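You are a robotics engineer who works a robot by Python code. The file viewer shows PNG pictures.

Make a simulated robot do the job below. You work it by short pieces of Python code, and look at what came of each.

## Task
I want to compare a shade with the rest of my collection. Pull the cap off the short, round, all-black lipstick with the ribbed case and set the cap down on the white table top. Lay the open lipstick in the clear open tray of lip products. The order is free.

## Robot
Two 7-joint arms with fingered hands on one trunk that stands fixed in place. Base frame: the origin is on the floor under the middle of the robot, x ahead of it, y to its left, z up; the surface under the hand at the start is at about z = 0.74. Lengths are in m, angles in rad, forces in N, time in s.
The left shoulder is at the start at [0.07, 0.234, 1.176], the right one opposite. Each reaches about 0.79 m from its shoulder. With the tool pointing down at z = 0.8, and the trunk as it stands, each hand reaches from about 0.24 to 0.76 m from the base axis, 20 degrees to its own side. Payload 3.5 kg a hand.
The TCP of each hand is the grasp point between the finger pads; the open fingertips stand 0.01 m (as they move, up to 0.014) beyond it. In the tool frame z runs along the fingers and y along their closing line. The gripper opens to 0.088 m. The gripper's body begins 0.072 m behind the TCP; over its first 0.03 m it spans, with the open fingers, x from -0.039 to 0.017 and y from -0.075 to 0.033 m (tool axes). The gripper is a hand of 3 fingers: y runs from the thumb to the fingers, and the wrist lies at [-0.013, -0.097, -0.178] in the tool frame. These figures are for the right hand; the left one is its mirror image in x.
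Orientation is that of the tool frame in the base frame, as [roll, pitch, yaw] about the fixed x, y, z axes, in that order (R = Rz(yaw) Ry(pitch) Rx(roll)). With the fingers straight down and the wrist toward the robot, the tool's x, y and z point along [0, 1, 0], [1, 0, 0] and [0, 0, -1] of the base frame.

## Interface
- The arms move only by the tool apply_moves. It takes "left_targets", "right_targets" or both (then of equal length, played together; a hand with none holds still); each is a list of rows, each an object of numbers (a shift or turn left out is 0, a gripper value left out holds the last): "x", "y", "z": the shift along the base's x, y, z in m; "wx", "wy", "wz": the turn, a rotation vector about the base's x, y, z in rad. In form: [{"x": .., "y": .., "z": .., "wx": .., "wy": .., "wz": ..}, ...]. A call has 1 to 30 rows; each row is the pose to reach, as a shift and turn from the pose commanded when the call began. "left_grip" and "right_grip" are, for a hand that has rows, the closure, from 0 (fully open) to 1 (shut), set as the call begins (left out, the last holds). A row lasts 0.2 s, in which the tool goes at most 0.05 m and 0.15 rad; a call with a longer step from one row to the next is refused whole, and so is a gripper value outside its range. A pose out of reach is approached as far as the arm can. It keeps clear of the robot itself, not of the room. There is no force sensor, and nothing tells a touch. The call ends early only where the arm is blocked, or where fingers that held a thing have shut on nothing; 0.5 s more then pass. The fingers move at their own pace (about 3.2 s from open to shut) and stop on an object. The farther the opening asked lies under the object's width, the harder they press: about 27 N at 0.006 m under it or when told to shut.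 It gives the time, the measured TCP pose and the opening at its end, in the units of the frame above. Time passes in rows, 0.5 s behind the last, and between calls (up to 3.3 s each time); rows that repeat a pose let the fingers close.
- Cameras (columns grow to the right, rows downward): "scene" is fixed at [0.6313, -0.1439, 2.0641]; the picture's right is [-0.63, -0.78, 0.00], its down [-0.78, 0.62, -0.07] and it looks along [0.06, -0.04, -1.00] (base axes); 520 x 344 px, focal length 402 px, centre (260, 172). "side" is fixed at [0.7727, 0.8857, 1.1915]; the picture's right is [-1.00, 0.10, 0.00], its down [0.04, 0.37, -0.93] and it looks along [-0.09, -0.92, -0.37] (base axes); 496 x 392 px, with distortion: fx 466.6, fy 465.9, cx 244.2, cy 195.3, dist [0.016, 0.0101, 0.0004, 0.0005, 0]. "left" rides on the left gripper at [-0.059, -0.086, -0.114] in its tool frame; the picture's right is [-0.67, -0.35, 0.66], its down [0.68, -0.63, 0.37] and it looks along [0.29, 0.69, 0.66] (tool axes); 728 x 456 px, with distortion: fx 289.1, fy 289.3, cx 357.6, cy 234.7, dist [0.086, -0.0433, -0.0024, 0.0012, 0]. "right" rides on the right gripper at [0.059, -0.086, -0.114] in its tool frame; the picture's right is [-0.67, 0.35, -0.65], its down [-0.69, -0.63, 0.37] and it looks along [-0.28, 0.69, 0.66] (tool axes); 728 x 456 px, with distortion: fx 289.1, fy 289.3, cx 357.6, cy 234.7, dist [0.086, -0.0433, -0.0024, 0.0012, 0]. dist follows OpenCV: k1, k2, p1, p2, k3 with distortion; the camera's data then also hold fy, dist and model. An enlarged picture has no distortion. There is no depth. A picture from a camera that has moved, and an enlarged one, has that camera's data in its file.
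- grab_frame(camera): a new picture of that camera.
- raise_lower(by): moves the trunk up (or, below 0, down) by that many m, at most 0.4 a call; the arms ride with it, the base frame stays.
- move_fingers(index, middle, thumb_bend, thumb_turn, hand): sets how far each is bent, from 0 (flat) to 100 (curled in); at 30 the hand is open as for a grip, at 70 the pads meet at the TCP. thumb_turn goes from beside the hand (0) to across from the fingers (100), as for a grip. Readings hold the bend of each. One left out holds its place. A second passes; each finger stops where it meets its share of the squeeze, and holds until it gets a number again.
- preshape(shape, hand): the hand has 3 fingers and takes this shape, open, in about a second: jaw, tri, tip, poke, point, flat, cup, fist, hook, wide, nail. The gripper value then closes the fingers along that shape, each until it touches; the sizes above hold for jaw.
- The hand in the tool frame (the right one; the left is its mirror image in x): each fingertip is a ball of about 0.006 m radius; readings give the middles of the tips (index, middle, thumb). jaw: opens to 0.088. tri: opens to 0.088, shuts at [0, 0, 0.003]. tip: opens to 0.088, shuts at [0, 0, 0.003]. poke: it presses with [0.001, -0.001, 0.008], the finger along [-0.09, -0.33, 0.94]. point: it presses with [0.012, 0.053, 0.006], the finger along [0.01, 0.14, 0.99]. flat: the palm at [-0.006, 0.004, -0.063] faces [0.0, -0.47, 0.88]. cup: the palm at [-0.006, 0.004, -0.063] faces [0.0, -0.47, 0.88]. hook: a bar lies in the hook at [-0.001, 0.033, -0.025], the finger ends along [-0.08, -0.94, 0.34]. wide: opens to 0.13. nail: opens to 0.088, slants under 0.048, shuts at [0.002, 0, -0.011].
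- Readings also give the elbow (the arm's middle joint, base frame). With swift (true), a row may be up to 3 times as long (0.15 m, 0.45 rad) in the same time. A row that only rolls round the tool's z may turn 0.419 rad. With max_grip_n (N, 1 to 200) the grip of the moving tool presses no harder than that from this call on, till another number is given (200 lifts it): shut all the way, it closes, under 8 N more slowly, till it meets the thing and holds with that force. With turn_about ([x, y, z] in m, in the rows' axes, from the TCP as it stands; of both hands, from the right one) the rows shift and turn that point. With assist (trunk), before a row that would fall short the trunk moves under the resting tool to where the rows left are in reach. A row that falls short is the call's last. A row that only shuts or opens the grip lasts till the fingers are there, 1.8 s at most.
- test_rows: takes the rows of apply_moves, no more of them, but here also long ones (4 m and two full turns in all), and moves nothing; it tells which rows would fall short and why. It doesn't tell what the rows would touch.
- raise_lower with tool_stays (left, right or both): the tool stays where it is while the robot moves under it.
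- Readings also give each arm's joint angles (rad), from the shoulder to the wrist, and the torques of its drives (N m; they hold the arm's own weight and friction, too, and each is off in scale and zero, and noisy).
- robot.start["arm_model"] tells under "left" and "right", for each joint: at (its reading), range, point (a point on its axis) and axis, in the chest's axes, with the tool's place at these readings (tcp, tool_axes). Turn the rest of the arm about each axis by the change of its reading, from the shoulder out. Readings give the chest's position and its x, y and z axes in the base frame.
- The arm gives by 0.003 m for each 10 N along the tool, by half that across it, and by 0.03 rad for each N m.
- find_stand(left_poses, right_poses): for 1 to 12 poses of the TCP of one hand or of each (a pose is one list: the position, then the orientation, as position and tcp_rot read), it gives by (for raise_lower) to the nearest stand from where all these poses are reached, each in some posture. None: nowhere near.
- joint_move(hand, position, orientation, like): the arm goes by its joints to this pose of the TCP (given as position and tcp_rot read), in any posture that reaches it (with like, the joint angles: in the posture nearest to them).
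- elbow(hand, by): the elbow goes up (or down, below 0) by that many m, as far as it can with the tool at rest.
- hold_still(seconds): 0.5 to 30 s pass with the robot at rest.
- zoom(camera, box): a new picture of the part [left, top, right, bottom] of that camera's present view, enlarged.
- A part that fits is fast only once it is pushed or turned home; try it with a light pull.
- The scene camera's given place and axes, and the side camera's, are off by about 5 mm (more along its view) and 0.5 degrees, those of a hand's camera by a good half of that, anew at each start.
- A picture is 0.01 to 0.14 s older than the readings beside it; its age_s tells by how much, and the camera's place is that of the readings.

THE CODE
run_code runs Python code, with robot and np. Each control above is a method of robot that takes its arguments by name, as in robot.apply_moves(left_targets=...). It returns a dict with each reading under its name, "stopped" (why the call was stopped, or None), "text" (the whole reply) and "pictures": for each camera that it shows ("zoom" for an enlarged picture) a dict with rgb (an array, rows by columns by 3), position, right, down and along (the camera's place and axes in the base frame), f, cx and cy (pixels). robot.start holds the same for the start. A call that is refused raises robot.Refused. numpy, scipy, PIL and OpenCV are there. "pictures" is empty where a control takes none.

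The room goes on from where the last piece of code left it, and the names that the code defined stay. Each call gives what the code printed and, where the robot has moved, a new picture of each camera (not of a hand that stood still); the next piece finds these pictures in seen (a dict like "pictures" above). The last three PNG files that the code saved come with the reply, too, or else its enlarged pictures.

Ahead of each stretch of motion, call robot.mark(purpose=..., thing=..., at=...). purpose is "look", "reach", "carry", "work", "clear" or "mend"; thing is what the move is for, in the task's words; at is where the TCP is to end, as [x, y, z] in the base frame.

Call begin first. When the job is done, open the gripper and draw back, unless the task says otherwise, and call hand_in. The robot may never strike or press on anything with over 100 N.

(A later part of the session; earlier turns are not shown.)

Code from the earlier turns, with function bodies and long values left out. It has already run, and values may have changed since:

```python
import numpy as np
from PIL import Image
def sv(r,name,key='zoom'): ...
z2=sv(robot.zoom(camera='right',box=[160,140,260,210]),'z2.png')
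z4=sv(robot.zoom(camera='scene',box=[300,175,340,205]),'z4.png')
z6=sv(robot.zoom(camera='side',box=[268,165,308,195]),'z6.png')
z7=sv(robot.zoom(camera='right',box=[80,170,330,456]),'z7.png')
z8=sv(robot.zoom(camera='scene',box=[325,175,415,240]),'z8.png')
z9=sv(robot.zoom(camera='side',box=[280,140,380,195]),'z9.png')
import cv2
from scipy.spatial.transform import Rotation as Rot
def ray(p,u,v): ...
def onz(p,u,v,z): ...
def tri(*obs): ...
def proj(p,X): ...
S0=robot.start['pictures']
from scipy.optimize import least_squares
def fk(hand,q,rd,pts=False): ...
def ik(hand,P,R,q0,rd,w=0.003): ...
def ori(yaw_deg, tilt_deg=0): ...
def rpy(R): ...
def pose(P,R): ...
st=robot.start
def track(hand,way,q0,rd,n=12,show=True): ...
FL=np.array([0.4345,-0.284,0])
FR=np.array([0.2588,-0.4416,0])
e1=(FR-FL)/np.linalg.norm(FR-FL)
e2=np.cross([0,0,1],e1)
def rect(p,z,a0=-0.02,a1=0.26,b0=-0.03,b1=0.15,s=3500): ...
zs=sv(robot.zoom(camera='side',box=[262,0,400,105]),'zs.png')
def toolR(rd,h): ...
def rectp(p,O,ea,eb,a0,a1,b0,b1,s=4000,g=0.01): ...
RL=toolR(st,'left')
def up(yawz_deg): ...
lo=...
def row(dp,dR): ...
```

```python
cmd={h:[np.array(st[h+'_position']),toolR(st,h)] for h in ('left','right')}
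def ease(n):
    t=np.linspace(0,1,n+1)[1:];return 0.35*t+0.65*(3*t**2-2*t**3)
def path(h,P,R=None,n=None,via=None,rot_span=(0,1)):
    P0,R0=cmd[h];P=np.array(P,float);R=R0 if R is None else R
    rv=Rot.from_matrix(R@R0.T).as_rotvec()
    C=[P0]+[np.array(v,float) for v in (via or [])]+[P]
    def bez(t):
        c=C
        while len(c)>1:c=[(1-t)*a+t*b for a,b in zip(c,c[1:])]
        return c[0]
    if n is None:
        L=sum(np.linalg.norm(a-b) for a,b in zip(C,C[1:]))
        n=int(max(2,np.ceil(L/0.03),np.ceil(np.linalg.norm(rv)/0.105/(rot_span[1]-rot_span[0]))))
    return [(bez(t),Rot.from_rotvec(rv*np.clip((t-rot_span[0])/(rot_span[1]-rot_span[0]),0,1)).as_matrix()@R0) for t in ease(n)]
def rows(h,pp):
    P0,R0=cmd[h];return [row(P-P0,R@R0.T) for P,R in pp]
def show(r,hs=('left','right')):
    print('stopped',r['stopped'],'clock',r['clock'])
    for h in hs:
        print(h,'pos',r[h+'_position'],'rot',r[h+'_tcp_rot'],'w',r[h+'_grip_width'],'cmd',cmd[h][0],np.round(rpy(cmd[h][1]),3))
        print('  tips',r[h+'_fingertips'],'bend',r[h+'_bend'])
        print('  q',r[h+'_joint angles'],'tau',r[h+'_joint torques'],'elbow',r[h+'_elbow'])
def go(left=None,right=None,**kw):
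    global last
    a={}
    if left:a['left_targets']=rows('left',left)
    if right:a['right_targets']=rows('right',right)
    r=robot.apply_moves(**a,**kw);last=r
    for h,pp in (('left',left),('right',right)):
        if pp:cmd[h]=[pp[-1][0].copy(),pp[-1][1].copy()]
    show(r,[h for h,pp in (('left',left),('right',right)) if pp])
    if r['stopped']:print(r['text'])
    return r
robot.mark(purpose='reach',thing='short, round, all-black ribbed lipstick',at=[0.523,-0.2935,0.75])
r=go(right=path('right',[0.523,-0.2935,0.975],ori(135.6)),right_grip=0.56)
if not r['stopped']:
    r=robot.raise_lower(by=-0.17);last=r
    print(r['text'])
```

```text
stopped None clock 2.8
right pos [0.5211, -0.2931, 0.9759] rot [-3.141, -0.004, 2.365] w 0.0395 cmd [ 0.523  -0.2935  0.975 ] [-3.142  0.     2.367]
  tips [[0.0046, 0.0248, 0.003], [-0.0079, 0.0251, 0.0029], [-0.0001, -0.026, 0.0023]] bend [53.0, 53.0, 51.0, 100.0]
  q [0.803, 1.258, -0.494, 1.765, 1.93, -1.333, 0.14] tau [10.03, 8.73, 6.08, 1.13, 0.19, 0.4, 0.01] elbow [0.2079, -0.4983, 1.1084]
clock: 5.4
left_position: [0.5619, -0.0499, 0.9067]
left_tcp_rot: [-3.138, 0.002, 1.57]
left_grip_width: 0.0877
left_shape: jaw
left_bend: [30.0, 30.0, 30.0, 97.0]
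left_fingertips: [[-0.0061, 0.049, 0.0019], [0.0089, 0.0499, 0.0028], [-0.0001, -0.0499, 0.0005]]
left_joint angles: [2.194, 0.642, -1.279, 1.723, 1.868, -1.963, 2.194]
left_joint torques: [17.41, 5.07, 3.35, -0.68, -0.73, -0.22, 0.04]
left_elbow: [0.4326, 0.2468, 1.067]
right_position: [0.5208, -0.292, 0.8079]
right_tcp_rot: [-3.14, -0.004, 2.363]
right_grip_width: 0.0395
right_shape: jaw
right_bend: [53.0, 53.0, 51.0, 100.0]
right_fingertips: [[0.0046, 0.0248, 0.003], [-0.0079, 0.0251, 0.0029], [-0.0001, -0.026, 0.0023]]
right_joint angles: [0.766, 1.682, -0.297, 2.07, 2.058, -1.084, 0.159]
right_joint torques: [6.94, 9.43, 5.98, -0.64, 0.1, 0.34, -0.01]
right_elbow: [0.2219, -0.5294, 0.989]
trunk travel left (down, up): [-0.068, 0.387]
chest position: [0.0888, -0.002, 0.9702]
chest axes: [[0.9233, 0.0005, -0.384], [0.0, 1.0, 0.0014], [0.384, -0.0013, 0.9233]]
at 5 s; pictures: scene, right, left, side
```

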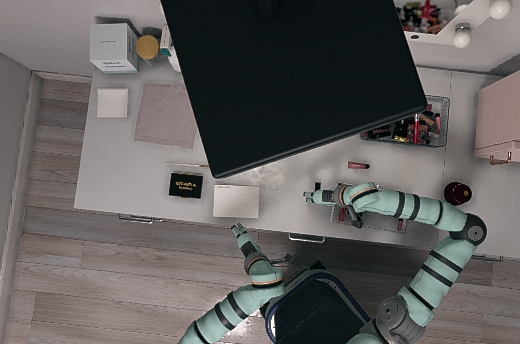

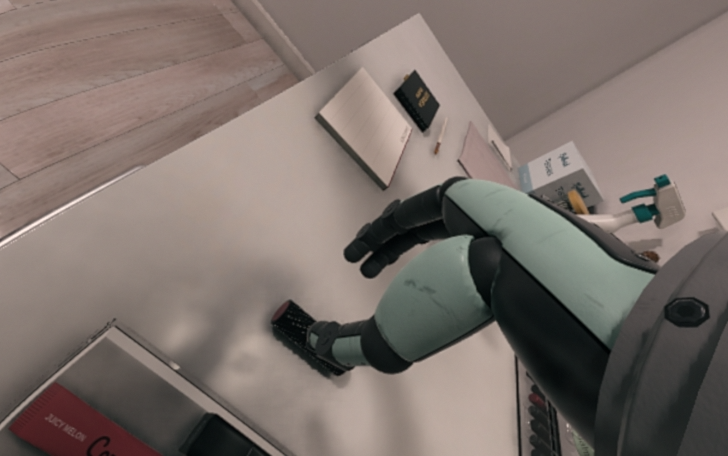

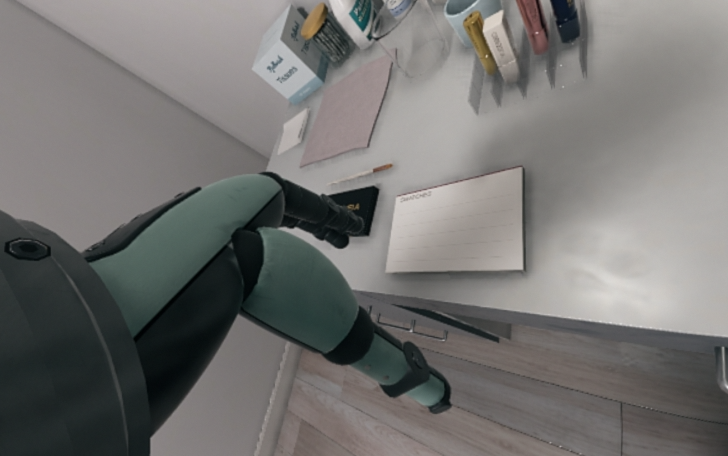

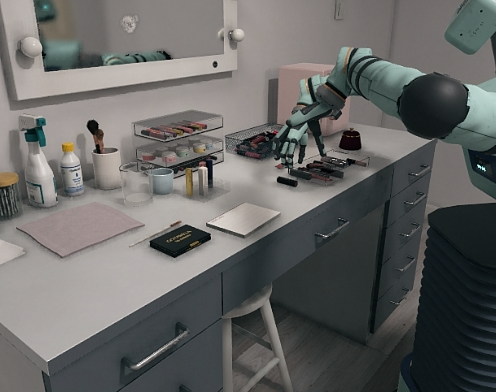

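```python
S1=dict(seen);rd1=last
for h in ('left','right'):cmd[h]=[np.array(last[h+'_position']),toolR(last,h)]
def tipsW(rd,h):return np.array(rd[h+'_position'])+np.array(rd[h+'_fingertips'])@toolR(rd,h).T
def circ(c,ax,r,n=40):
    ax=np.array(ax,float);ax/=np.linalg.norm(ax);b1=np.cross(ax,[0.3,0.2,0.93]);b1/=np.linalg.norm(b1);b2=np.cross(ax,b1)
    t=np.linspace(0,2*np.pi,n);return np.array(c)+r*(np.cos(t)[:,None]*b1+np.sin(t)[:,None]*b2)
def over(p,name,balls=(),curves=(),gam=0.7):
    im=(255*(p['rgb']/255.)**gam).astype(np.uint8).copy()
    for b in balls:
        u,v=proj(p,b)[0];rr=0.006*p['f']/((b-p['position'])@p['along'])
        cv2.circle(im,(int(round(u)),int(round(v))),int(round(abs(rr))),(0,255,0),1);cv2.circle(im,(int(round(u)),int(round(v))),1,(0,255,0),-1)
    for c in curves:
        for u,v in proj(p,c):cv2.circle(im,(int(round(u)),int(round(v))),1,(255,255,0),-1)
    Image.fromarray(im).save(name)
def zm(cam,box):return robot.zoom(camera=cam,box=[int(b) for b in box])['pictures']['zoom']
B0=np.array([0.5162,-0.2868,0.7452]);C0=np.array([0.5586,-0.3287,0.7451]);a=(C0-B0)/np.linalg.norm(C0-B0)
cur=[circ(B0,a,0.0093),circ(B0+0.022*a,a,0.0093),circ(C0,a,0.0093)]
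T=tipsW(last,'right');print(T)
y1=zm('right',[240,225,480,385]);over(y1,'o1.png',T,cur)
y2=zm('scene',[295,177,345,212]);over(y2,'o2.png',T,cur)
y3=zm('side',[260,145,320,192]);over(y3,'o3.png',T,cur)
```

```text
[[ 0.5349 -0.2711  0.8049]
 [ 0.544  -0.2797  0.8049]
 [ 0.5026 -0.3106  0.8056]]
at 5 s; pictures: o1.png, o2.png, o3.png
```

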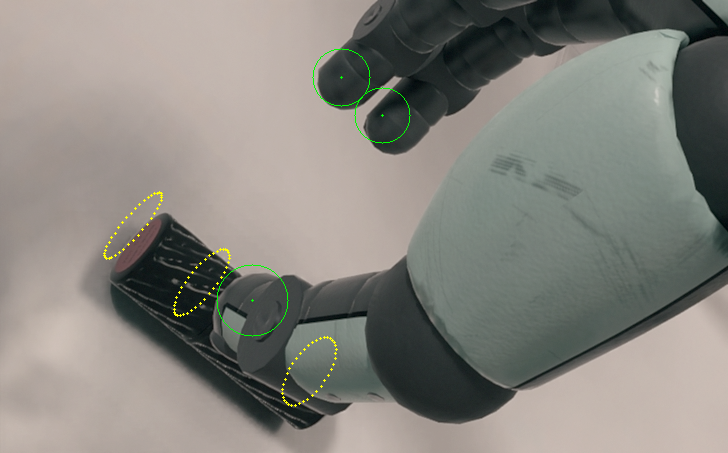

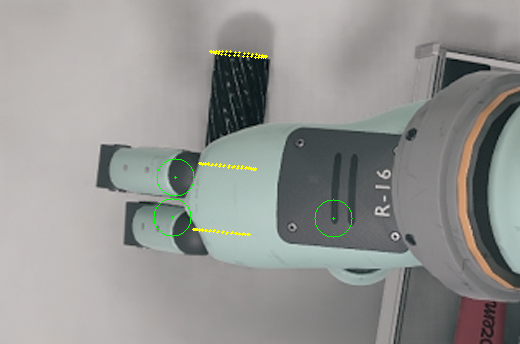

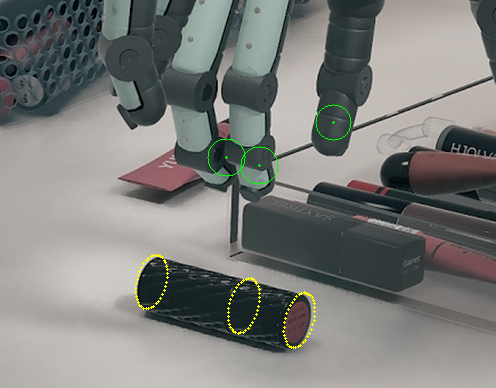

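```python
def crop(p,u,v,half=12,out=240):
    # enlarged patch of a stored picture
    s=out/(2*half);U,V=np.meshgrid(u+(np.arange(out)-out/2)/s,v+(np.arange(out)-out/2)/s)
    return cv2.remap(p['rgb'],U.astype(np.float32),V.astype(np.float32),cv2.INTER_CUBIC),s
def sheet(items,name,cols=5,out=240):
    tiles=[];info=[]
    for i,(lab,p,X,half) in enumerate(items):
        u,v=proj(p,X)[0];im,s=crop(p,u,v,half,out);im=(255*(im/255.)**0.7).astype(np.uint8)
        ov=im.copy()
        for k in range(0,out,40):
            cv2.line(ov,(k,0),(k,out),(0,200,255),1);cv2.line(ov,(0,k),(out,k),(0,200,255),1)
        im=cv2.addWeighted(im,0.8,ov,0.2,0);cv2.circle(im,(out//2,out//2),2,(255,0,0),-1)
        cv2.putText(im,'%d %s'%(i,lab),(3,14),0,0.45,(255,255,0),1);cv2.rectangle(im,(0,0),(out-1,out-1),(0,0,0),1)
        tiles.append(im);info.append((lab,p,u,v,s))
    while len(tiles)%cols:tiles.append(np.zeros_like(tiles[0]))
    Image.fromarray(np.vstack([np.hstack(tiles[i:i+cols]) for i in range(0,len(tiles),cols)])).save(name)
    return info
def zat(cam,X,half=30):
    p=robot.grab_frame(camera=cam)['pictures'][cam];u,v=proj(p,X)[0];H,W=p['rgb'].shape[:2]
    hx=half*W/H
    u=np.clip(u,hx,W-hx);v=np.clip(v,half,H-half)
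    return zm(cam,[u-hx,v-half,u+hx,v+half])
NP={}
NP['nBL']=tri((S0['scene'],214,185),(S1['left'],395,196),(S1['right'],412,127))[0]
NP['nBR']=tri((S0['scene'],259,187),(S1['left'],523,167),(S1['right'],386,186))[0]
NP['nFL']=tri((S0['scene'],213,216),(S1['left'],386,271),(S1['right'],362,67))[0]
NP['nFR']=tri((S0['scene'],258,218),(S1['left'],523,269),(S1['right'],318,114))[0]
NP['tFL']=np.array([0.4351,-0.2835,0.7663])
print(NP)
it=[]
for k in ('nBR','nFR','nFL','tFL'):
    X=NP[k]
    it+=[(k+' scene',zat('scene',X),X,45),(k+' side',zat('side',X),X,50),(k+' right1',zat('right',X,40),X,60)]
    if k=='tFL': it+=[(k+' right0',S0['right'],X,12),('B right1',zat('right',B0,40),B0,110)]
    else: it+=[(k+' left1',zat('left',X,40),X,60),(k+' left0',S0['left'],X,12)]
inf1=sheet(it,'s1.png')
```

```text
{'nBL': array([ 0.763 , -0.0613,  0.7493]), 'nBR': array([ 0.6645, -0.1734,  0.7481]), 'nFL': array([0.6847, 0.0053, 0.7469]), 'nFR': array([ 0.5875, -0.1063,  0.7469]), 'tFL': array([ 0.4351, -0.2835,  0.7663])}
at 5 s; pictures: s1.png
```

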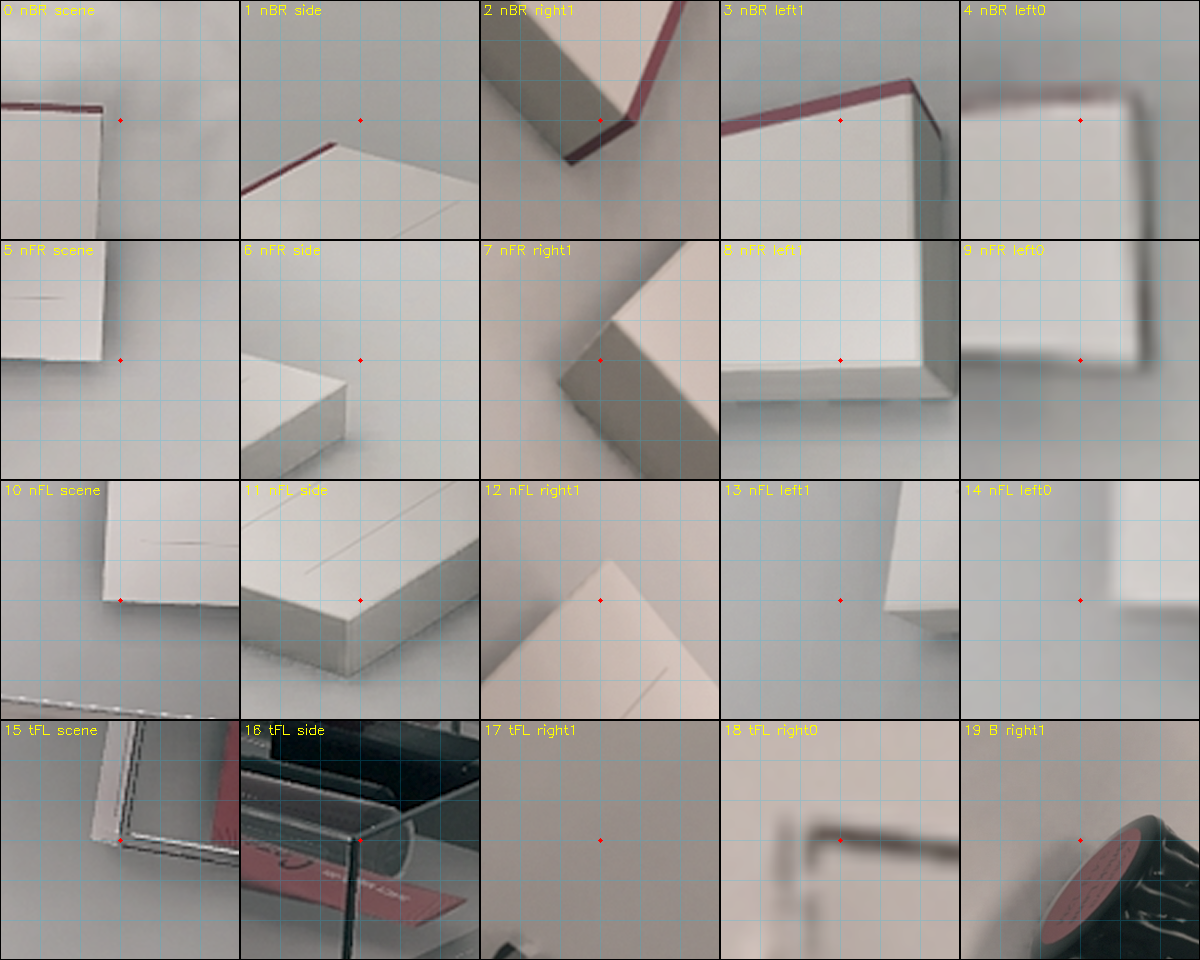

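```python
OBS=[] # (point name, camera key, picture, u, v, sigma in rad)
def addobs(info,i,x,y,pt,cam,sig=0.001,cols=5,out=240):
    lab,p,u,v,s=info[i];cx=(i%cols)*out+out/2;cy=(i//cols)*out+out/2
    OBS.append((pt,cam,p,u+(x-cx)/s,v+(y-cy)/s,sig))
for i,x,y,pt,cam,sg in [(0,103,106,'nBR','scene',.0006),(1,333,142,'nBR','side',.0006),(2,636,124,'nBR','right1',.001),(3,909,78,'nBR','left1',.001),(4,1131,92,'nBR','left0',.002),
 (5,102,361,'nFR','scene',.0006),(6,347,382,'nFR','side',.0006),(7,612,319,'nFR','right1',.001),(8,921,366,'nFR','left1',.001),(9,1139,362,'nFR','left0',.002),
 (6,346,438,'nFRb','side',.001),(7,558,384,'nFRb','right1',.0015),(8,953,397,'nFRb','left1',.001),
 (10,103,601,'nFL','scene',.0006),(11,348,620,'nFL','side',.0006),(12,610,560,'nFL','right1',.001),(13,884,610,'nFL','left1',.001),(14,1112,602,'nFL','left0',.002),
 (15,120,847,'tFL','scene',.001),(16,351,838,'tFL','side',.001),(17,510,941,'tFL','right1',.003),(18,809,826,'tFL','right0',.003),(19,1091,886,'B','right1',.0015)]:
    addobs(inf1,i,x,y,pt,cam,sg)
OBS+=[('B','right0',z2,188,202,.001),('B','side',z6,346,243,.0005),('B','scene',z4,220,290,.0006),
      ('tBL','right0',z7,436,69,.003),('tBL','side',z9,42,186,.001),('tBL','scene',z8,91,34,.001),
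      ('tFR','scene',z8,448,310,.001),('tFR','side',z9,442,143,.001),('tBR','right0',z7,461,398,.004),('tBR','side',z9,266,103,.001)]
TR=tipsW(last,'right');TL=tipsW(last,'left')
y4=zm('left',[310,190,470,430]);over(y4,'o1.png',TL)
y5=zm('side',[268,148,312,180]);over(y5,'o2.png',list(TR)+list(TL))
y6=zm('scene',[222,215,262,245]);over(y6,'o3.png',TL)
for p,T in ((y1,TR),(y4,TL),(y5,TR),(y5,TL),(y6,TL),(zs,tipsW(st,'left')),(zs,tipsW(st,'right'))):print(proj(p,T).round(1).tolist(),p['f'])
```

```text
[[341.2, 76.9], [382.0, 115.4], [251.7, 300.3]] 832.3
[[283.5, 63.1], [255.4, 93.2], [412.5, 364.2]] 557.8
[[263.6, 204.6], [218.5, 194.2], [364.6, 146.6]] 5268.3
[[102.7, 68.7], [110.8, 96.9], [626.6, 54.4]] 5268.3
[[243.5, 118.1], [194.5, 152.9], [472.4, 446.7]] 4608.3
[[57.5, 262.0], [60.3, 267.2], [236.0, 258.0]] 1681.5
[[219.6, 307.2], [213.6, 304.5], [339.0, 303.7]] 1681.5
at 5 s; pictures: o1.png, o2.png, o3.png
```

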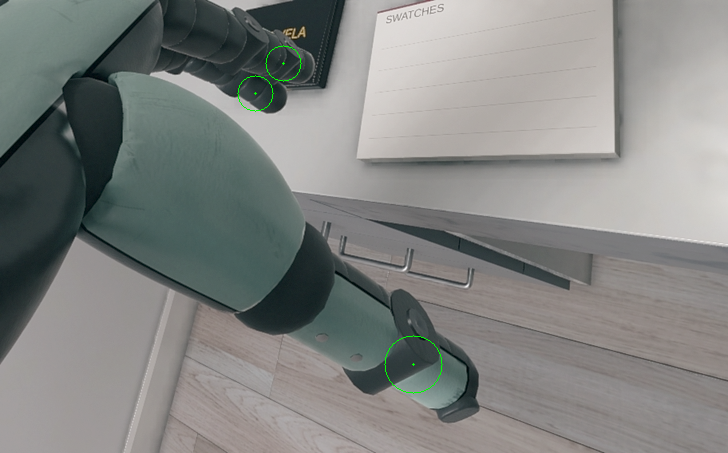

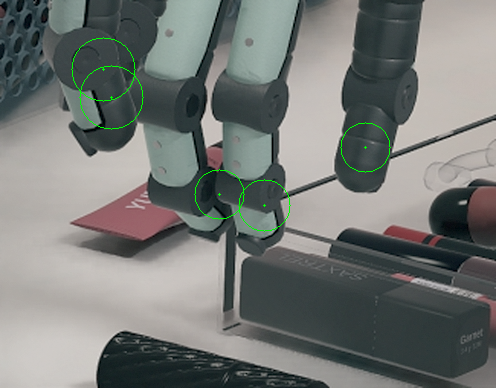

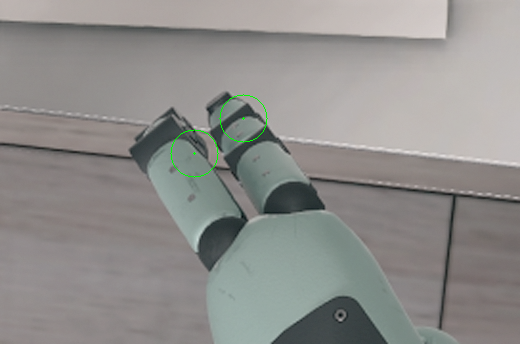

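```python
RD={'0':st,'1':rd1}
# tip observations: (hand, reading key, finger, cam key, picture, u, v, sigma m)
TOBS=[('right','1',0,'right1',y1,344,82,.0007),('right','1',1,'right1',y1,392,127,.001),('right','1',2,'right1',y1,249,306,.001),
('left','1',0,'left1',y4,298,66,.001),('left','1',1,'left1',y4,271,97,.001),('left','1',2,'left1',y4,447,381,.0015),
('right','1',0,'side',y5,257,227,.001),('right','1',1,'side',y5,204,215,.001),('right','1',2,'side',y5,360,168,.0007),
('left','1',1,'side',y5,107,122,.001),('left','0',1,'side',zs,60,273,.001),('left','0',2,'side',zs,237,269,.001),('right','0',2,'side',zs,339,311,.001),('right','0',0,'side',zs,219,314,.001),
('left','1',0,'scene',y6,232,121,.0015),('left','1',1,'scene',y6,180,138,.002)]
CK=['scene','side','right','left']
def camfix(p,ck,x,dq=None):
    base=ck.rstrip('0123456789');i=CK.index(base);d=x[6*i:6*i+6]
    A=np.stack([p['right'],p['down'],p['along']],1);q=dict(p)
    pos=p['position']+A@d[:3];A=A@Rot.from_rotvec(d[3:]).as_matrix()
    if dq is not None:
        c=np.array(RD[ck[len(base):]][base+'_position']);Q=Rot.from_rotvec(dq[3:]).as_matrix();pos=c+Q@(pos-c)+dq[:3];A=Q@A
    q['position']=pos;q['right'],q['down'],q['along']=A.T
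    return q
def BA(verbose=True):
    global XC,PTS,DQ
    names=sorted({o[0] for o in OBS});hk=sorted({o[1] for o in OBS if o[1][-1].isdigit()}|{t[0]+t[1] for t in TOBS}|{t[3] for t in TOBS if t[3][-1].isdigit()})
    X0=np.concatenate([tri(*[(o[2],o[3],o[4]) for o in OBS if o[0]==n])[0] for n in names])
    def unpack(x):return {k:x[24+6*i:30+6*i] for i,k in enumerate(hk)},{n:x[24+6*len(hk)+3*i:27+6*len(hk)+3*i] for i,n in enumerate(names)}
    pr=np.r_[[.004,.004,.008,.006,.006,.006]*2,[.003,.003,.004,.004,.004,.004]*2,[.0008,.0008,.0008,.003,.003,.003]*len(hk)]
    def f(x):
        dq,P=unpack(x);res=[x[:len(pr)]/pr]
        for n,ck,p,u,v,sg in OBS:res.append((proj(camfix(p,ck,x,dq.get(ck)),P[n])[0]-[u,v])/p['f']/sg)
        for h,k,i,ck,p,u,v,sg in TOBS:
            c=np.array(RD[k][h+'_position']);d=dq[h+k];X=c+Rot.from_rotvec(d[3:]).apply(tipsW(RD[k],h)[i]-c)+d[:3]
            q=camfix(p,ck,x,dq.get(ck));res.append((proj(q,X)[0]-[u,v])/p['f']*((X-q['position'])@q['along'])/sg)
        return np.concatenate(res)
    s=least_squares(f,np.r_[np.zeros(len(pr)),X0],x_scale=1e-3,loss='soft_l1',f_scale=2)
    XC=s.x[:24];DQ,PTS=unpack(s.x);sd=unpack(np.sqrt(np.diag(np.linalg.inv(s.jac.T@s.jac))))[1]
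    if verbose:
        print(XC.reshape(4,6));print(DQ)
        for n in names:print(n,PTS[n],sd[n])
        rr=s.fun[len(pr):].reshape(-1,2)
        print([(o[:2] if len(o)==6 else o[:4],e.round(1).tolist()) for o,e in zip(OBS+TOBS,rr) if np.abs(e).max()>1.5])
BA()
fx=lambda p,ck:camfix(p,ck,XC,DQ.get(ck))
print('cap end',tri((fx(z2,'right0'),503,251),(fx(z6,'side'),126,187),(fx(z4,'scene'),239,87)))
```

```text
[[ 0.0009  0.0003  0.0017  0.0001  0.0011 -0.0039]
 [ 0.0006 -0.0019  0.0022  0.0024  0.0009 -0.0044]
 [-0.0014 -0.0012  0.0047 -0.0026  0.0028  0.0008]
 [-0.005  -0.0012  0.0045 -0.0013 -0.001   0.0033]]
{'left0': array([-0.0003,  0.0001, -0.0003,  0.0003,  0.0006,  0.0002]), 'left1': array([ 0.0001,  0.0001, -0.    ,  0.0012, -0.0003, -0.0006]), 'right0': array([-0.    , -0.0005,  0.0001, -0.0016, -0.0002, -0.003 ]), 'right1': array([ 0.0003,  0.0003,  0.0002,  0.    ,  0.0001, -0.0001])}
B [ 0.5153 -0.29    0.7495] [0.0008 0.0008 0.001 ]
nBR [ 0.6674 -0.1742  0.7493] [0.0009 0.0008 0.001 ]
nFL [0.6845 0.0058 0.749 ] [0.001  0.001  0.0011]
nFR [ 0.588  -0.1053  0.7492] [0.0008 0.0008 0.001 ]
nFRb [ 0.5881 -0.1053  0.7403] [0.0008 0.0008 0.0011]
tBL [ 0.5209 -0.3806  0.7721] [0.0011 0.0012 0.0015]
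tBR [ 0.3441 -0.5371  0.7724] [0.0014 0.0021 0.0021]
tFL [ 0.4346 -0.2855  0.7719] [0.0009 0.0009 0.0013]
tFR [ 0.2585 -0.443   0.7717] [0.0016 0.0022 0.002 ]
[(('right', '1', 1, 'side'), [2.0, 0.3]), (('left', '1', 1, 'scene'), [0.3, 1.7])]
cap end (array([ 0.5573, -0.3314,  0.7492]), [0.0007, 0.0003, 0.0007])
at 5 s; pictures: none, as the robot has not moved
```

```python
B0=PTS['B'].copy();C0=np.array([0.5573,-0.3314,0.7494]);a=C0-B0;a[2]=0;a/=np.linalg.norm(a)
Pg=B0+0.0098*a;Pg[2]=0.7514;Rg=ori(np.degrees(np.arctan2(-a[1],-a[0])))
robot.mark(purpose='reach',thing='base of the black ribbed lipstick',at=Pg.tolist())
r=go(right=path('right',Pg,Rg,n=6));RD['2']=last
fy=lambda p,ck:camfix(p,ck,XC)
cur=[circ(B0,a,0.0093),circ(B0+0.0223*a,a,0.0093),circ(C0,a,0.0093)]
T=tipsW(last,'right');print(T,(T-B0)@a)
w1=zat('right',Pg,75);over(fy(w1,'right'),'o1.png',T,cur)
w2=zat('side',Pg,20);over(fy(w2,'side'),'o2.png',T,cur)
```

```text
stopped None clock 7.0
right pos [0.524, -0.2984, 0.7499] rot [-3.141, 0.002, 2.365] w 0.0395 cmd [ 0.5223 -0.2969  0.7514] [3.142 0.    2.364]
  tips [[0.0046, 0.0248, 0.003], [-0.0079, 0.0251, 0.0029], [-0.0001, -0.026, 0.0023]] bend [53.0, 53.0, 51.0, 100.0]
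  q [0.672, 1.597, -0.342, 2.059, 1.888, -0.986, 0.108] tau [6.33, 10.19, 6.16, 0.37, 0.04, 0.37, 0.05] elbow [0.2201, -0.5294, 0.9598]
[[ 0.5381 -0.2775  0.7469]
 [ 0.5472 -0.286   0.747 ]
 [ 0.5059 -0.317   0.7476]] [0.0074 0.0199 0.0122]
at 7 s; pictures: scene, right, side, o1.png, o2.png
```

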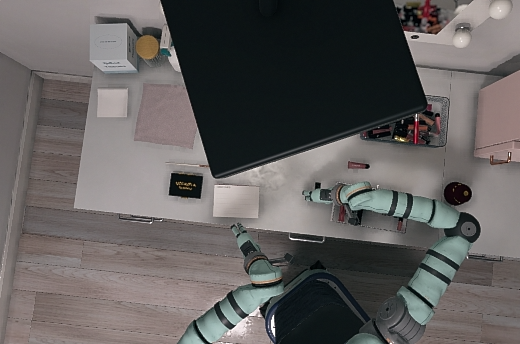

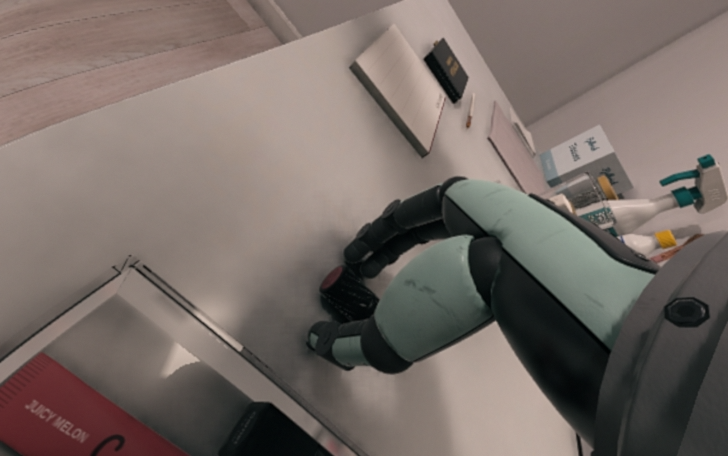

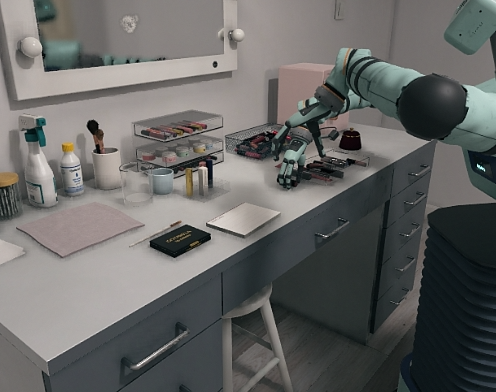

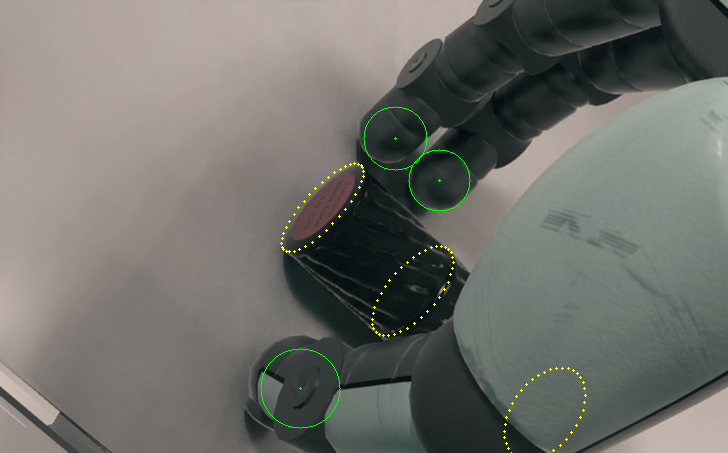

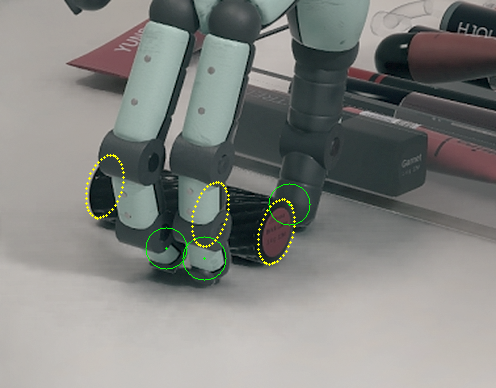

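```python
cmd['right'][0]=np.array([0.5243,-0.2984,0.7490])
Pg=cmd['right'][0]-0.0021*a;Pg[2]=0.7508
Rg=cmd['right'][1]
r=go(right=[(Pg,Rg)]*4,right_grip=1.0);RD['3']=last
T=tipsW(last,'right');print(T,(T-B0)@a)
w1=zat('right',Pg,75);over(fy(w1,'right'),'o1.png',T,cur)
w2=zat('side',Pg,20);over(fy(w2,'side'),'o2.png',T,cur)
```

```text
stopped None clock 8.3
right pos [0.5228, -0.2969, 0.7513] rot [-3.141, 0.002, 2.365] w 0.0173 cmd [ 0.5228 -0.2969  0.7508] [3.142 0.    2.364]
  tips [[0.005, 0.0112, 0.0034], [-0.0083, 0.013, 0.0027], [-0.0002, -0.0171, 0.0021]] bend [65.0, 64.0, 60.0, 100.0]
  q [0.674, 1.602, -0.34, 2.066, 1.887, -0.984, 0.117] tau [6.91, 9.85, 5.68, 0.49, 0.18, 0.23, 0.03] elbow [0.219, -0.5313, 0.9593]
[[ 0.5271 -0.2854  0.7479]
 [ 0.5378 -0.2934  0.7486]
 [ 0.511  -0.3092  0.7492]] [0.0052 0.0185 0.0104]
at 8 s; pictures: scene, right, side, o1.png, o2.png
```

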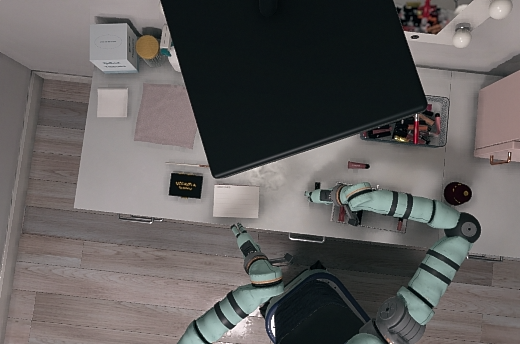

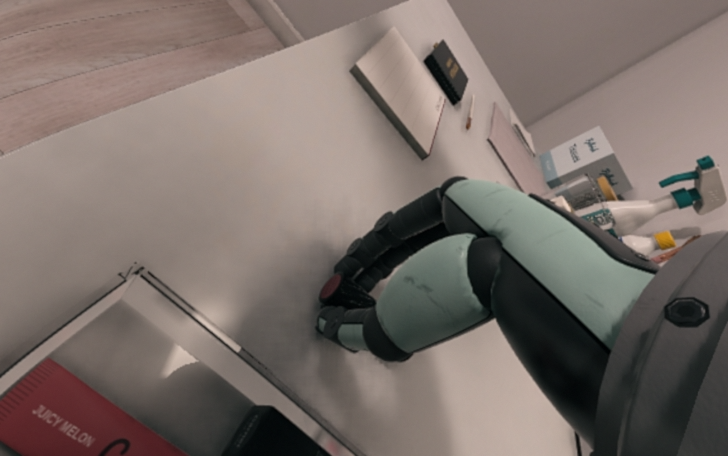

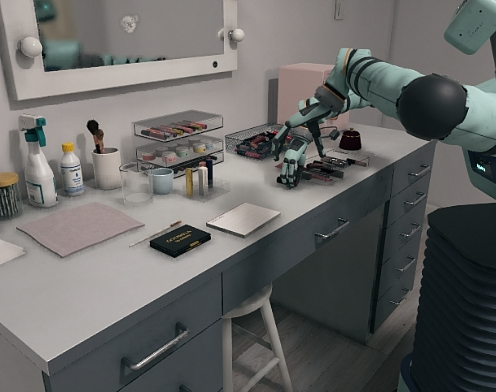

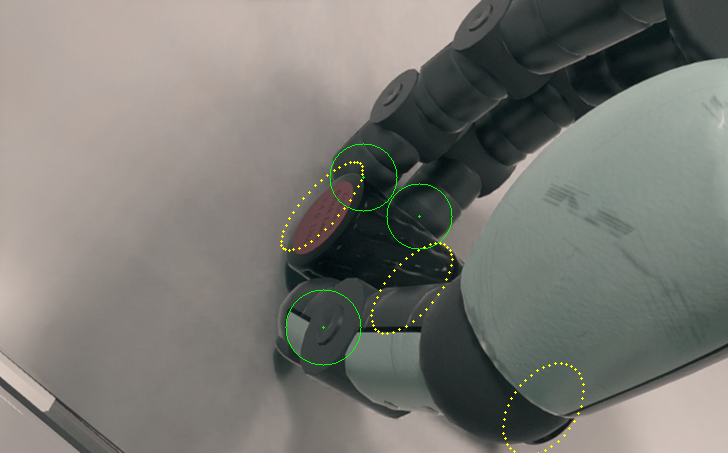

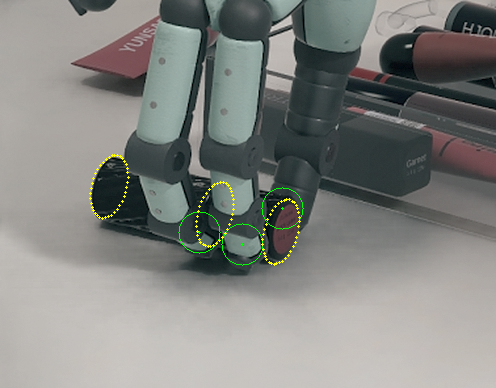

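```python
w3=zat('scene',Pg+0.02*a,15)
def cyl(B,u,L=0.059,r=0.0093):
    b=np.cross(u,[0,0,1.]) if abs(u[2])<0.8 else np.array([1.,0,0]);b/=np.linalg.norm(b)
    return [circ(B,u,r),circ(B+0.0223*u,u,r),circ(B+L*u,u,r)]
Bn,e=tri((fy(w1,'right'),325,217),(fy(w2,'side'),287,228));print(Bn,e)
un=Rot.from_euler('z',6,degrees=True).apply(a)
over(fy(w3,'scene'),'o1.png',[],cyl(Bn,un));over(fy(w1,'right'),'o2.png',[],cyl(Bn,un));over(fy(w2,'side'),'o3.png',[],cyl(Bn,un))
cmd['left']=[np.array(st['left_position'])+[0,0,-0.17],toolR(st,'left')]
print(last['left_position'],last['left_tcp_rot'])
Ph=np.array([0.575,-0.19,0.89]);Rh=up(0)@Rot.from_euler('z',6,degrees=True).as_matrix()
pr=path('right',Ph,Rh,n=18,via=[cmd['right'][0]+[0,0,0.12]],rot_span=(0.08,1))
pl=path('left',Ph+[0.003,0,0.09],ori(65),n=18,via=[cmd['left'][0]+[0,0,0.09]])
print(robot.test_rows(left_targets=rows('left',pl),right_targets=rows('right',pr))['text'])
track('right',pr[2::3],last['right_joint angles'],last,n=4);track('left',pl[5::6],last['left_joint angles'],last,n=4)
print(max(np.linalg.norm(Rot.from_matrix(b[1]@a_[1].T).as_rotvec()) for a_,b in zip(pr,pr[1:])))
```

```text
[ 0.5139 -0.2921  0.7503] [0.0008, 0.0008]
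[0.565, -0.0489, 0.9065] [-3.138, 0.002, 1.57]
every row is in reach
left fingertips at the last pose, as now bent (base frame): [[0.619, -0.214, 0.98], [0.626, -0.201, 0.979], [0.532, -0.167, 0.981]]
right fingertips at the last pose, as now bent (base frame): [[0.578, -0.177, 0.887], [0.577, -0.177, 0.901], [0.576, -0.206, 0.889]]
right [ 0.523 -0.296  0.775] q [ 0.66  1.64 -0.3   2.08  1.92 -0.97  0.09] err 0.0000 elb [ 0.22 -0.53  0.97] wr [ 0.46 -0.37  0.95]
right [ 0.527 -0.288  0.811] q [ 0.38  1.79 -0.03  2.22  1.63 -0.68  0.05] err 0.0001 elb [ 0.19 -0.53  1.01] wr [ 0.42 -0.36  0.97]
right [ 0.536 -0.27   0.846] q [ 0.25  1.6   0.19  2.36  1.21 -0.73  0.06] err 0.0000 elb [ 0.18 -0.54  0.96] wr [ 0.39 -0.34  0.97]
right [ 0.549 -0.242  0.871] q [ 0.36  1.39  0.08  2.44  0.83 -0.7  -0.09] err 0.0000 elb [ 0.19 -0.53  0.9 ] wr [ 0.38 -0.32  0.94]
right [ 0.564 -0.212  0.885] q [ 0.45  1.22 -0.06  2.42  0.53 -0.56 -0.32] err 0.0000 elb [ 0.2  -0.51  0.85] wr [ 0.38 -0.3   0.91]
right [ 0.575 -0.19   0.89 ] q [ 0.51  1.13 -0.16  2.37  0.35 -0.43 -0.47] err 0.0000 elb [ 0.21 -0.5   0.82] wr [ 0.4  -0.29  0.89]
left [ 0.566 -0.061  0.948] q [ 2.22  0.62 -1.2   1.63  1.89 -1.95  2.  ] err 0.0000 elb [0.44 0.24 1.07] wr [ 0.47 -0.04  1.13]
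left [ 0.572 -0.122  0.98 ] q [ 2.25  0.44 -1.1   1.38  1.85 -1.9   1.71] err 0.0000 elb [0.43 0.19 1.08] wr [ 0.48 -0.08  1.16]
left [ 0.578 -0.19   0.98 ] q [ 2.29  0.22 -1.06  1.05  1.76 -1.78  1.45] err 0.0000 elb [0.42 0.12 1.07] wr [ 0.5  -0.14  1.16]
0.13401880051999537
at 8 s; pictures: scene, side, o1.png, o2.png, o3.png
```

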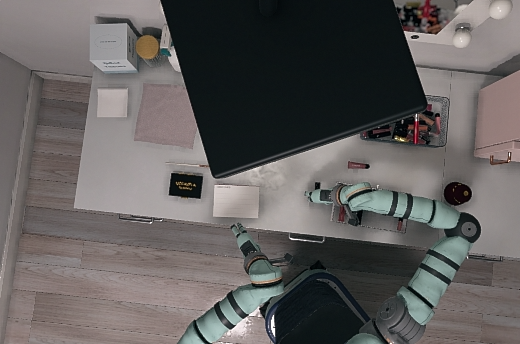

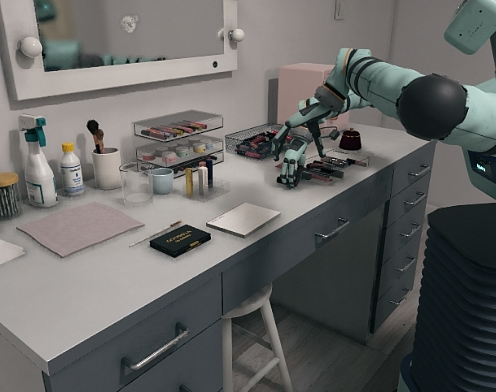

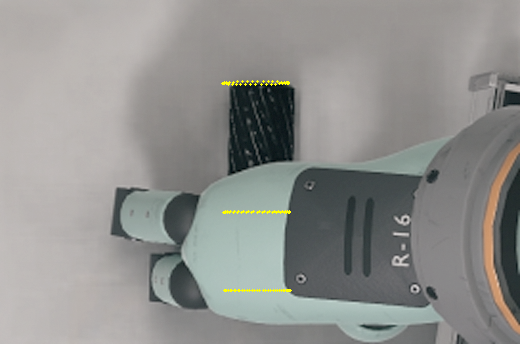

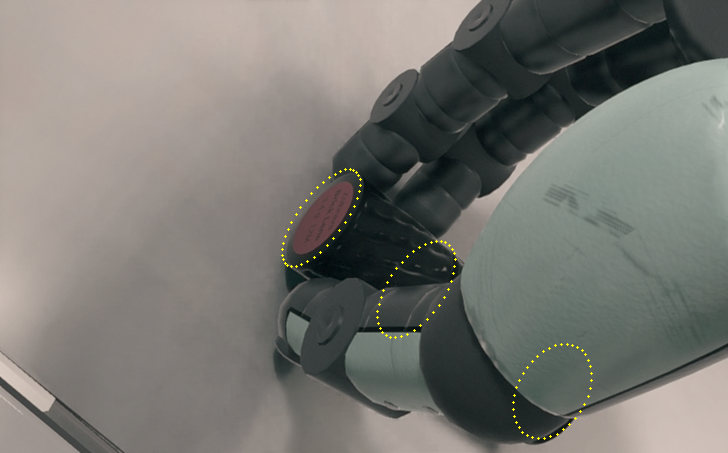

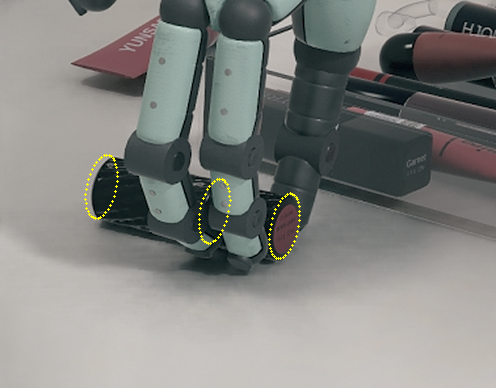

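```python
for Ph,yz,yl in [([0.57,-0.17,0.95],0,60),([0.57,-0.17,0.95],20,60),([0.57,-0.17,0.95],35,60),([0.57,-0.17,0.93],30,60)]:
    Ph=np.array(Ph);Rh=up(yz)@Rot.from_euler('z',5,degrees=True).as_matrix();print(Ph,yz)
    pr=path('right',Ph,Rh,n=20,via=[cmd['right'][0]+[0,0,0.16]],rot_span=(0.08,1))
    pl=path('left',Ph+[0.003,0,0.09],ori(yl),n=20,via=[cmd['left'][0]+[0,0,0.14]])
    t=robot.test_rows(left_targets=rows('left',pl),right_targets=rows('right',pr));print(t['text'].split('\n')[0],list(t.keys()))
    track('right',pr[4::5],last['right_joint angles'],last,n=6);track('left',pl[9::10],last['left_joint angles'],last,n=6)
```

```text
[ 0.57 -0.17  0.95] 0
every row is in reach ['stopped', 'text', 'every row is in reach', 'left fingertips at the last pose, as now bent (base frame)', 'right fingertips at the last pose, as now bent (base frame)', 'pictures']
right [ 0.524 -0.292  0.807] q [ 0.58  1.75 -0.19  2.15  1.86 -0.85  0.05] err 0.0000 elb [ 0.21 -0.53  1.  ] wr [ 0.44 -0.36  0.98]
right [ 0.535 -0.265  0.881] q [ 0.29  1.64  0.28  2.36  1.37 -0.81  0.05] err 0.0001 elb [ 0.19 -0.53  0.97] wr [ 0.39 -0.33  1.  ]
right [ 0.554 -0.213  0.931] q [ 0.56  1.42  0.03  2.47  0.83 -0.76 -0.1 ] err 0.0000 elb [ 0.22 -0.52  0.91] wr [ 0.37 -0.29  0.98]
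right [ 0.57 -0.17  0.95] q [ 0.71  1.23 -0.17  2.44  0.53 -0.65 -0.34] err 0.0000 elb [ 0.25 -0.5   0.86] wr [ 0.39 -0.27  0.95]
left [ 0.567 -0.08   1.009] q [ 2.29  0.57 -1.09  1.47  1.96 -1.97  1.78] err 0.0000 elb [0.43 0.23 1.09] wr [ 0.48 -0.04  1.19]
left [ 0.573 -0.17   1.04 ] q [ 2.36  0.28 -0.98  1.01  1.87 -1.85  1.33] err 0.0000 elb [0.41 0.14 1.1 ] wr [ 0.5  -0.11  1.22]
[ 0.57 -0.17  0.95] 20
every row is in reach ['stopped', 'text', 'every row is in reach', 'left fingertips at the last pose, as now bent (base frame)', 'right fingertips at the last pose, as now bent (base frame)', 'pictures']
right [ 0.524 -0.292  0.807] q [ 0.51  1.75 -0.13  2.13  1.92 -0.82 -0.06] err 0.0000 elb [ 0.2  -0.53  1.  ] wr [ 0.44 -0.37  0.97]
right [ 0.535 -0.265  0.881] q [ 0.25  1.51  0.34  2.28  1.68 -0.75 -0.41] err 0.0001 elb [ 0.18 -0.54  0.94] wr [ 0.4  -0.36  0.99]
right [ 0.554 -0.213  0.931] q [ 0.45  1.29  0.19  2.3   1.65 -0.56 -1.08] err 0.0000 elb [ 0.2  -0.52  0.87] wr [ 0.4  -0.34  0.97]
right [ 0.57 -0.17  0.95] q [ 0.63  1.05  0.06  2.22  1.84 -0.61 -1.68] err 0.0000 elb [ 0.24 -0.48  0.81] wr [ 0.44 -0.32  0.95]
left [ 0.567 -0.08   1.009] q [ 2.29  0.57 -1.09  1.47  1.96 -1.97  1.78] err 0.0000 elb [0.43 0.23 1.09] wr [ 0.48 -0.04  1.19]
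left [ 0.573 -0.17   1.04 ] q [ 2.36  0.28 -0.98  1.01  1.87 -1.85  1.33] err 0.0000 elb [0.41 0.14 1.1 ] wr [ 0.5  -0.11  1.22]
[ 0.57 -0.17  0.95] 35
every row is in reach ['stopped', 'text', 'every row is in reach', 'left fingertips at the last pose, as now bent (base frame)', 'right fingertips at the last pose, as now bent (base frame)', 'pictures']
right [ 0.524 -0.292  0.807] q [ 0.46  1.72 -0.08  2.11  1.97 -0.82 -0.13] err 0.0000 elb [ 0.2  -0.53  0.99] wr [ 0.44 -0.38  0.97]
right [ 0.535 -0.265  0.881] q [ 0.3   1.39  0.34  2.21  1.95 -0.83 -0.7 ] err 0.0000 elb [ 0.18 -0.53  0.9 ] wr [ 0.41 -0.38  0.99]
right [ 0.554 -0.213  0.931] q [ 0.56  1.03  0.27  2.15  2.14 -0.96 -1.43] err 0.0000 elb [ 0.23 -0.48  0.81] wr [ 0.44 -0.37  0.97]
right [ 0.57 -0.17  0.95] q [ 0.74  0.81  0.19  2.02  2.3  -1.15 -1.85] err 0.0000 elb [ 0.27 -0.43  0.77] wr [ 0.48 -0.35  0.95]
left [ 0.567 -0.08   1.009] q [ 2.29  0.57 -1.09  1.47  1.96 -1.97  1.78] err 0.0000 elb [0.43 0.23 1.09] wr [ 0.48 -0.04  1.19]
left [ 0.573 -0.17   1.04 ] q [ 2.36  0.28 -0.98  1.01  1.87 -1.85  1.33] err 0.0000 elb [0.41 0.14 1.1 ] wr [ 0.5  -0.11  1.22]
[ 0.57 -0.17  0.93] 30
every row is in reach ['stopped', 'text', 'every row is in reach', 'left fingertips at the last pose, as now bent (base frame)', 'right fingertips at the last pose, as now bent (base frame)', 'pictures']
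right [ 0.524 -0.292  0.806] q [ 0.48  1.73 -0.1   2.12  1.95 -0.81 -0.11] err 0.0000 elb [ 0.2  -0.53  1.  ] wr [ 0.44 -0.38  0.97]
right [ 0.535 -0.265  0.876] q [ 0.27  1.43  0.33  2.23  1.86 -0.78 -0.62] err 0.0000 elb [ 0.17 -0.53  0.91] wr [ 0.4  -0.38  0.98]
right [ 0.554 -0.213  0.918] q [ 0.5   1.06  0.24  2.2   2.01 -0.84 -1.4 ] err 0.0000 elb [ 0.21 -0.49  0.81] wr [ 0.42 -0.36  0.96]
right [ 0.57 -0.17  0.93] q [ 0.66  0.82  0.16  2.09  2.17 -1.01 -1.88] err 0.0000 elb [ 0.25 -0.44  0.76] wr [ 0.46 -0.34  0.93]
left [ 0.567 -0.08   1.004] q [ 2.28  0.57 -1.1   1.48  1.95 -1.97  1.78] err 0.0000 elb [0.43 0.23 1.09] wr [ 0.48 -0.04  1.18]
left [ 0.573 -0.17   1.02 ] q [ 2.32  0.29 -0.99  1.08  1.84 -1.83  1.36] err 0.0000 elb [0.42 0.14 1.08] wr [ 0.5  -0.11  1.2 ]
at 8 s; pictures: scene, side
```

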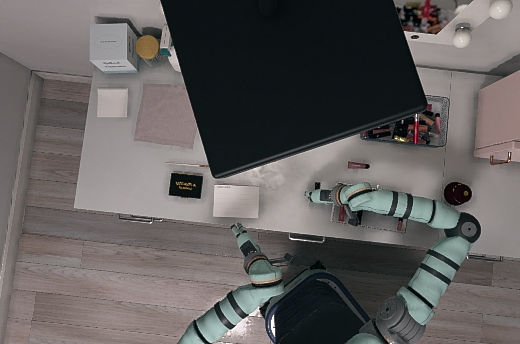

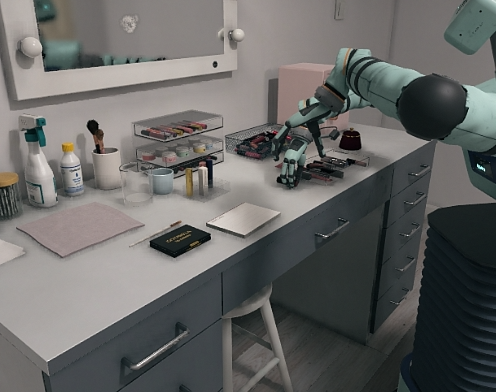

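```python
def chest_at(by):
    t=by/-0.17;C0_=np.array(st['chest axes']).T;C1=np.array(rd1['chest axes']).T
    C=Rot.from_rotvec(t*Rot.from_matrix(C1@C0_.T).as_rotvec()).as_matrix()@C0_
    return {'chest position':np.array(st['chest position'])*(1-t)+t*np.array(rd1['chest position']),'chest axes':C.T}
def emu(P,R,by):
    c=chest_at(by);Q=np.array(last['chest axes']).T@np.array(c['chest axes'])
    return Q@(np.array(P)-c['chest position'])+last['chest position'],Q@R
for by in (-0.17,-0.12,-0.10,-0.08):
    for P,yl in [([0.56,-0.18,0.77],60),([0.58,-0.20,0.77],60),([0.60,-0.22,0.77],60)]:
        t=robot.test_rows(left_targets=rows('left',[emu([0.57,-0.17,1.04],ori(60),by),emu(P,ori(yl),by)]));print(by,P,t['text'].split('\n')[0])
lo=chest_at(-0.11)
for Ph,yz in [([0.57,-0.17,0.95],0),([0.57,-0.17,0.95],-10)]:
    q=track('right',[(cmd['right'][0]+[0,0,0.06],cmd['right'][1]),(Ph,up(yz))],last['right_joint angles'],lo,n=20)
```

```text
-0.17 [0.56, -0.18, 0.77] every row is in reach
-0.17 [0.58, -0.2, 0.77] every row is in reach
-0.17 [0.6, -0.22, 0.77] every row is in reach
-0.12 [0.56, -0.18, 0.77] every row is in reach
-0.12 [0.58, -0.2, 0.77] every row is in reach
-0.12 [0.6, -0.22, 0.77] every row is in reach
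-0.1 [0.56, -0.18, 0.77] every row is in reach
-0.1 [0.58, -0.2, 0.77] every row is in reach
-0.1 [0.6, -0.22, 0.77] every row is in reach
-0.08 [0.56, -0.18, 0.77] every row is in reach
-0.08 [0.58, -0.2, 0.77] every row is in reach
-0.08 [0.6, -0.22, 0.77] every row is in reach
right [ 0.523 -0.297  0.811] q [ 0.74  1.45 -0.46  1.94  1.87 -1.08  0.09] err 0.0000 elb [ 0.22 -0.52  1.  ] wr [ 0.46 -0.37  0.99]
right [ 0.57 -0.17  0.95] q [ 0.62  1.13 -0.38  2.3   0.33 -0.51 -0.46] err 0.0000 elb [ 0.22 -0.49  0.9 ] wr [ 0.39 -0.27  0.96]
right [ 0.523 -0.297  0.811] q [ 0.74  1.45 -0.46  1.94  1.87 -1.08  0.09] err 0.0000 elb [ 0.22 -0.52  1.  ] wr [ 0.46 -0.37  0.99]
right [ 0.57 -0.17  0.95] q [ 0.72  1.11 -0.5   2.37  0.15 -0.85 -0.15] err 0.0000 elb [ 0.24 -0.48  0.9 ] wr [ 0.38 -0.23  0.96]
at 8 s; pictures: scene, side
```

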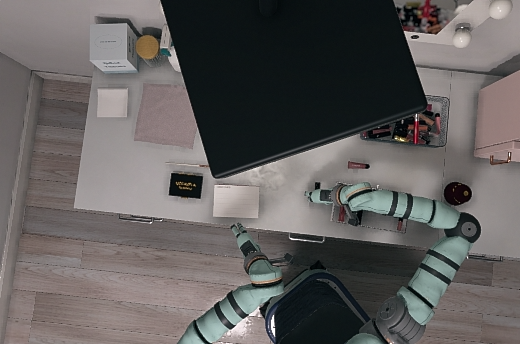

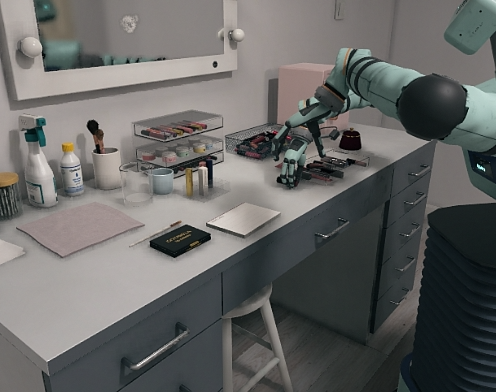

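```python
Ph=np.array([0.57,-0.18,0.95])
robot.mark(purpose='carry',thing='black ribbed lipstick',at=Ph.tolist())
last=robot.raise_lower(by=0.08);RD['4']=last
for h in cmd:cmd[h][0]=cmd[h][0]+[0,0,0.08]
show(last);print(last['chest position'],last['chest axes'])
Pn=np.array(last['right_position'])
w1=zat('right',Pn,75);over(fy(w1,'right'),'o1.png',tipsW(last,'right'))
w2=zat('side',Pn,22);over(fy(w2,'side'),'o2.png',tipsW(last,'right'))
```

```text
stopped None clock 9.8
left pos [0.567, -0.0498, 0.9825] rot [-3.138, 0.001, 1.572] w 0.0877 cmd [ 0.5648 -0.05    0.9849] [-3.138 -0.001  1.57 ]
  tips [[-0.0061, 0.049, 0.0019], [0.0089, 0.0499, 0.0028], [-0.0001, -0.0499, 0.0005]] bend [30.0, 30.0, 30.0, 97.0]
  q [2.122, 0.595, -1.461, 1.58, 1.784, -1.672, 2.004] tau [18.98, 5.88, 3.5, -0.82, -0.72, -0.27, 0.1] elbow [0.3928, 0.2446, 1.1833]
right pos [0.5227, -0.2964, 0.8294] rot [-3.139, 0.002, 2.365] w 0.0108 cmd [ 0.5228 -0.2969  0.8308] [3.142 0.    2.364]
  tips [[0.0054, 0.0094, 0.0029], [-0.0086, 0.0113, 0.0028], [0.0002, -0.014, 0.0022]] bend [66.0, 65.0, 62.0, 100.0]
  q [0.766, 1.419, -0.553, 1.904, 1.85, -1.059, 0.075] tau [9.18, 9.56, 6.37, 1.36, 0.27, 0.39, 0.04] elbow [0.2106, -0.5173, 1.0221]
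[0.0483, -0.002, 1.0647] [[0.9682, 0.0004, -0.25], [0.0, 1.0, 0.0016], [0.25, -0.0015, 0.9682]]
at 10 s; pictures: scene, right, left, side, o1.png, o2.png
```

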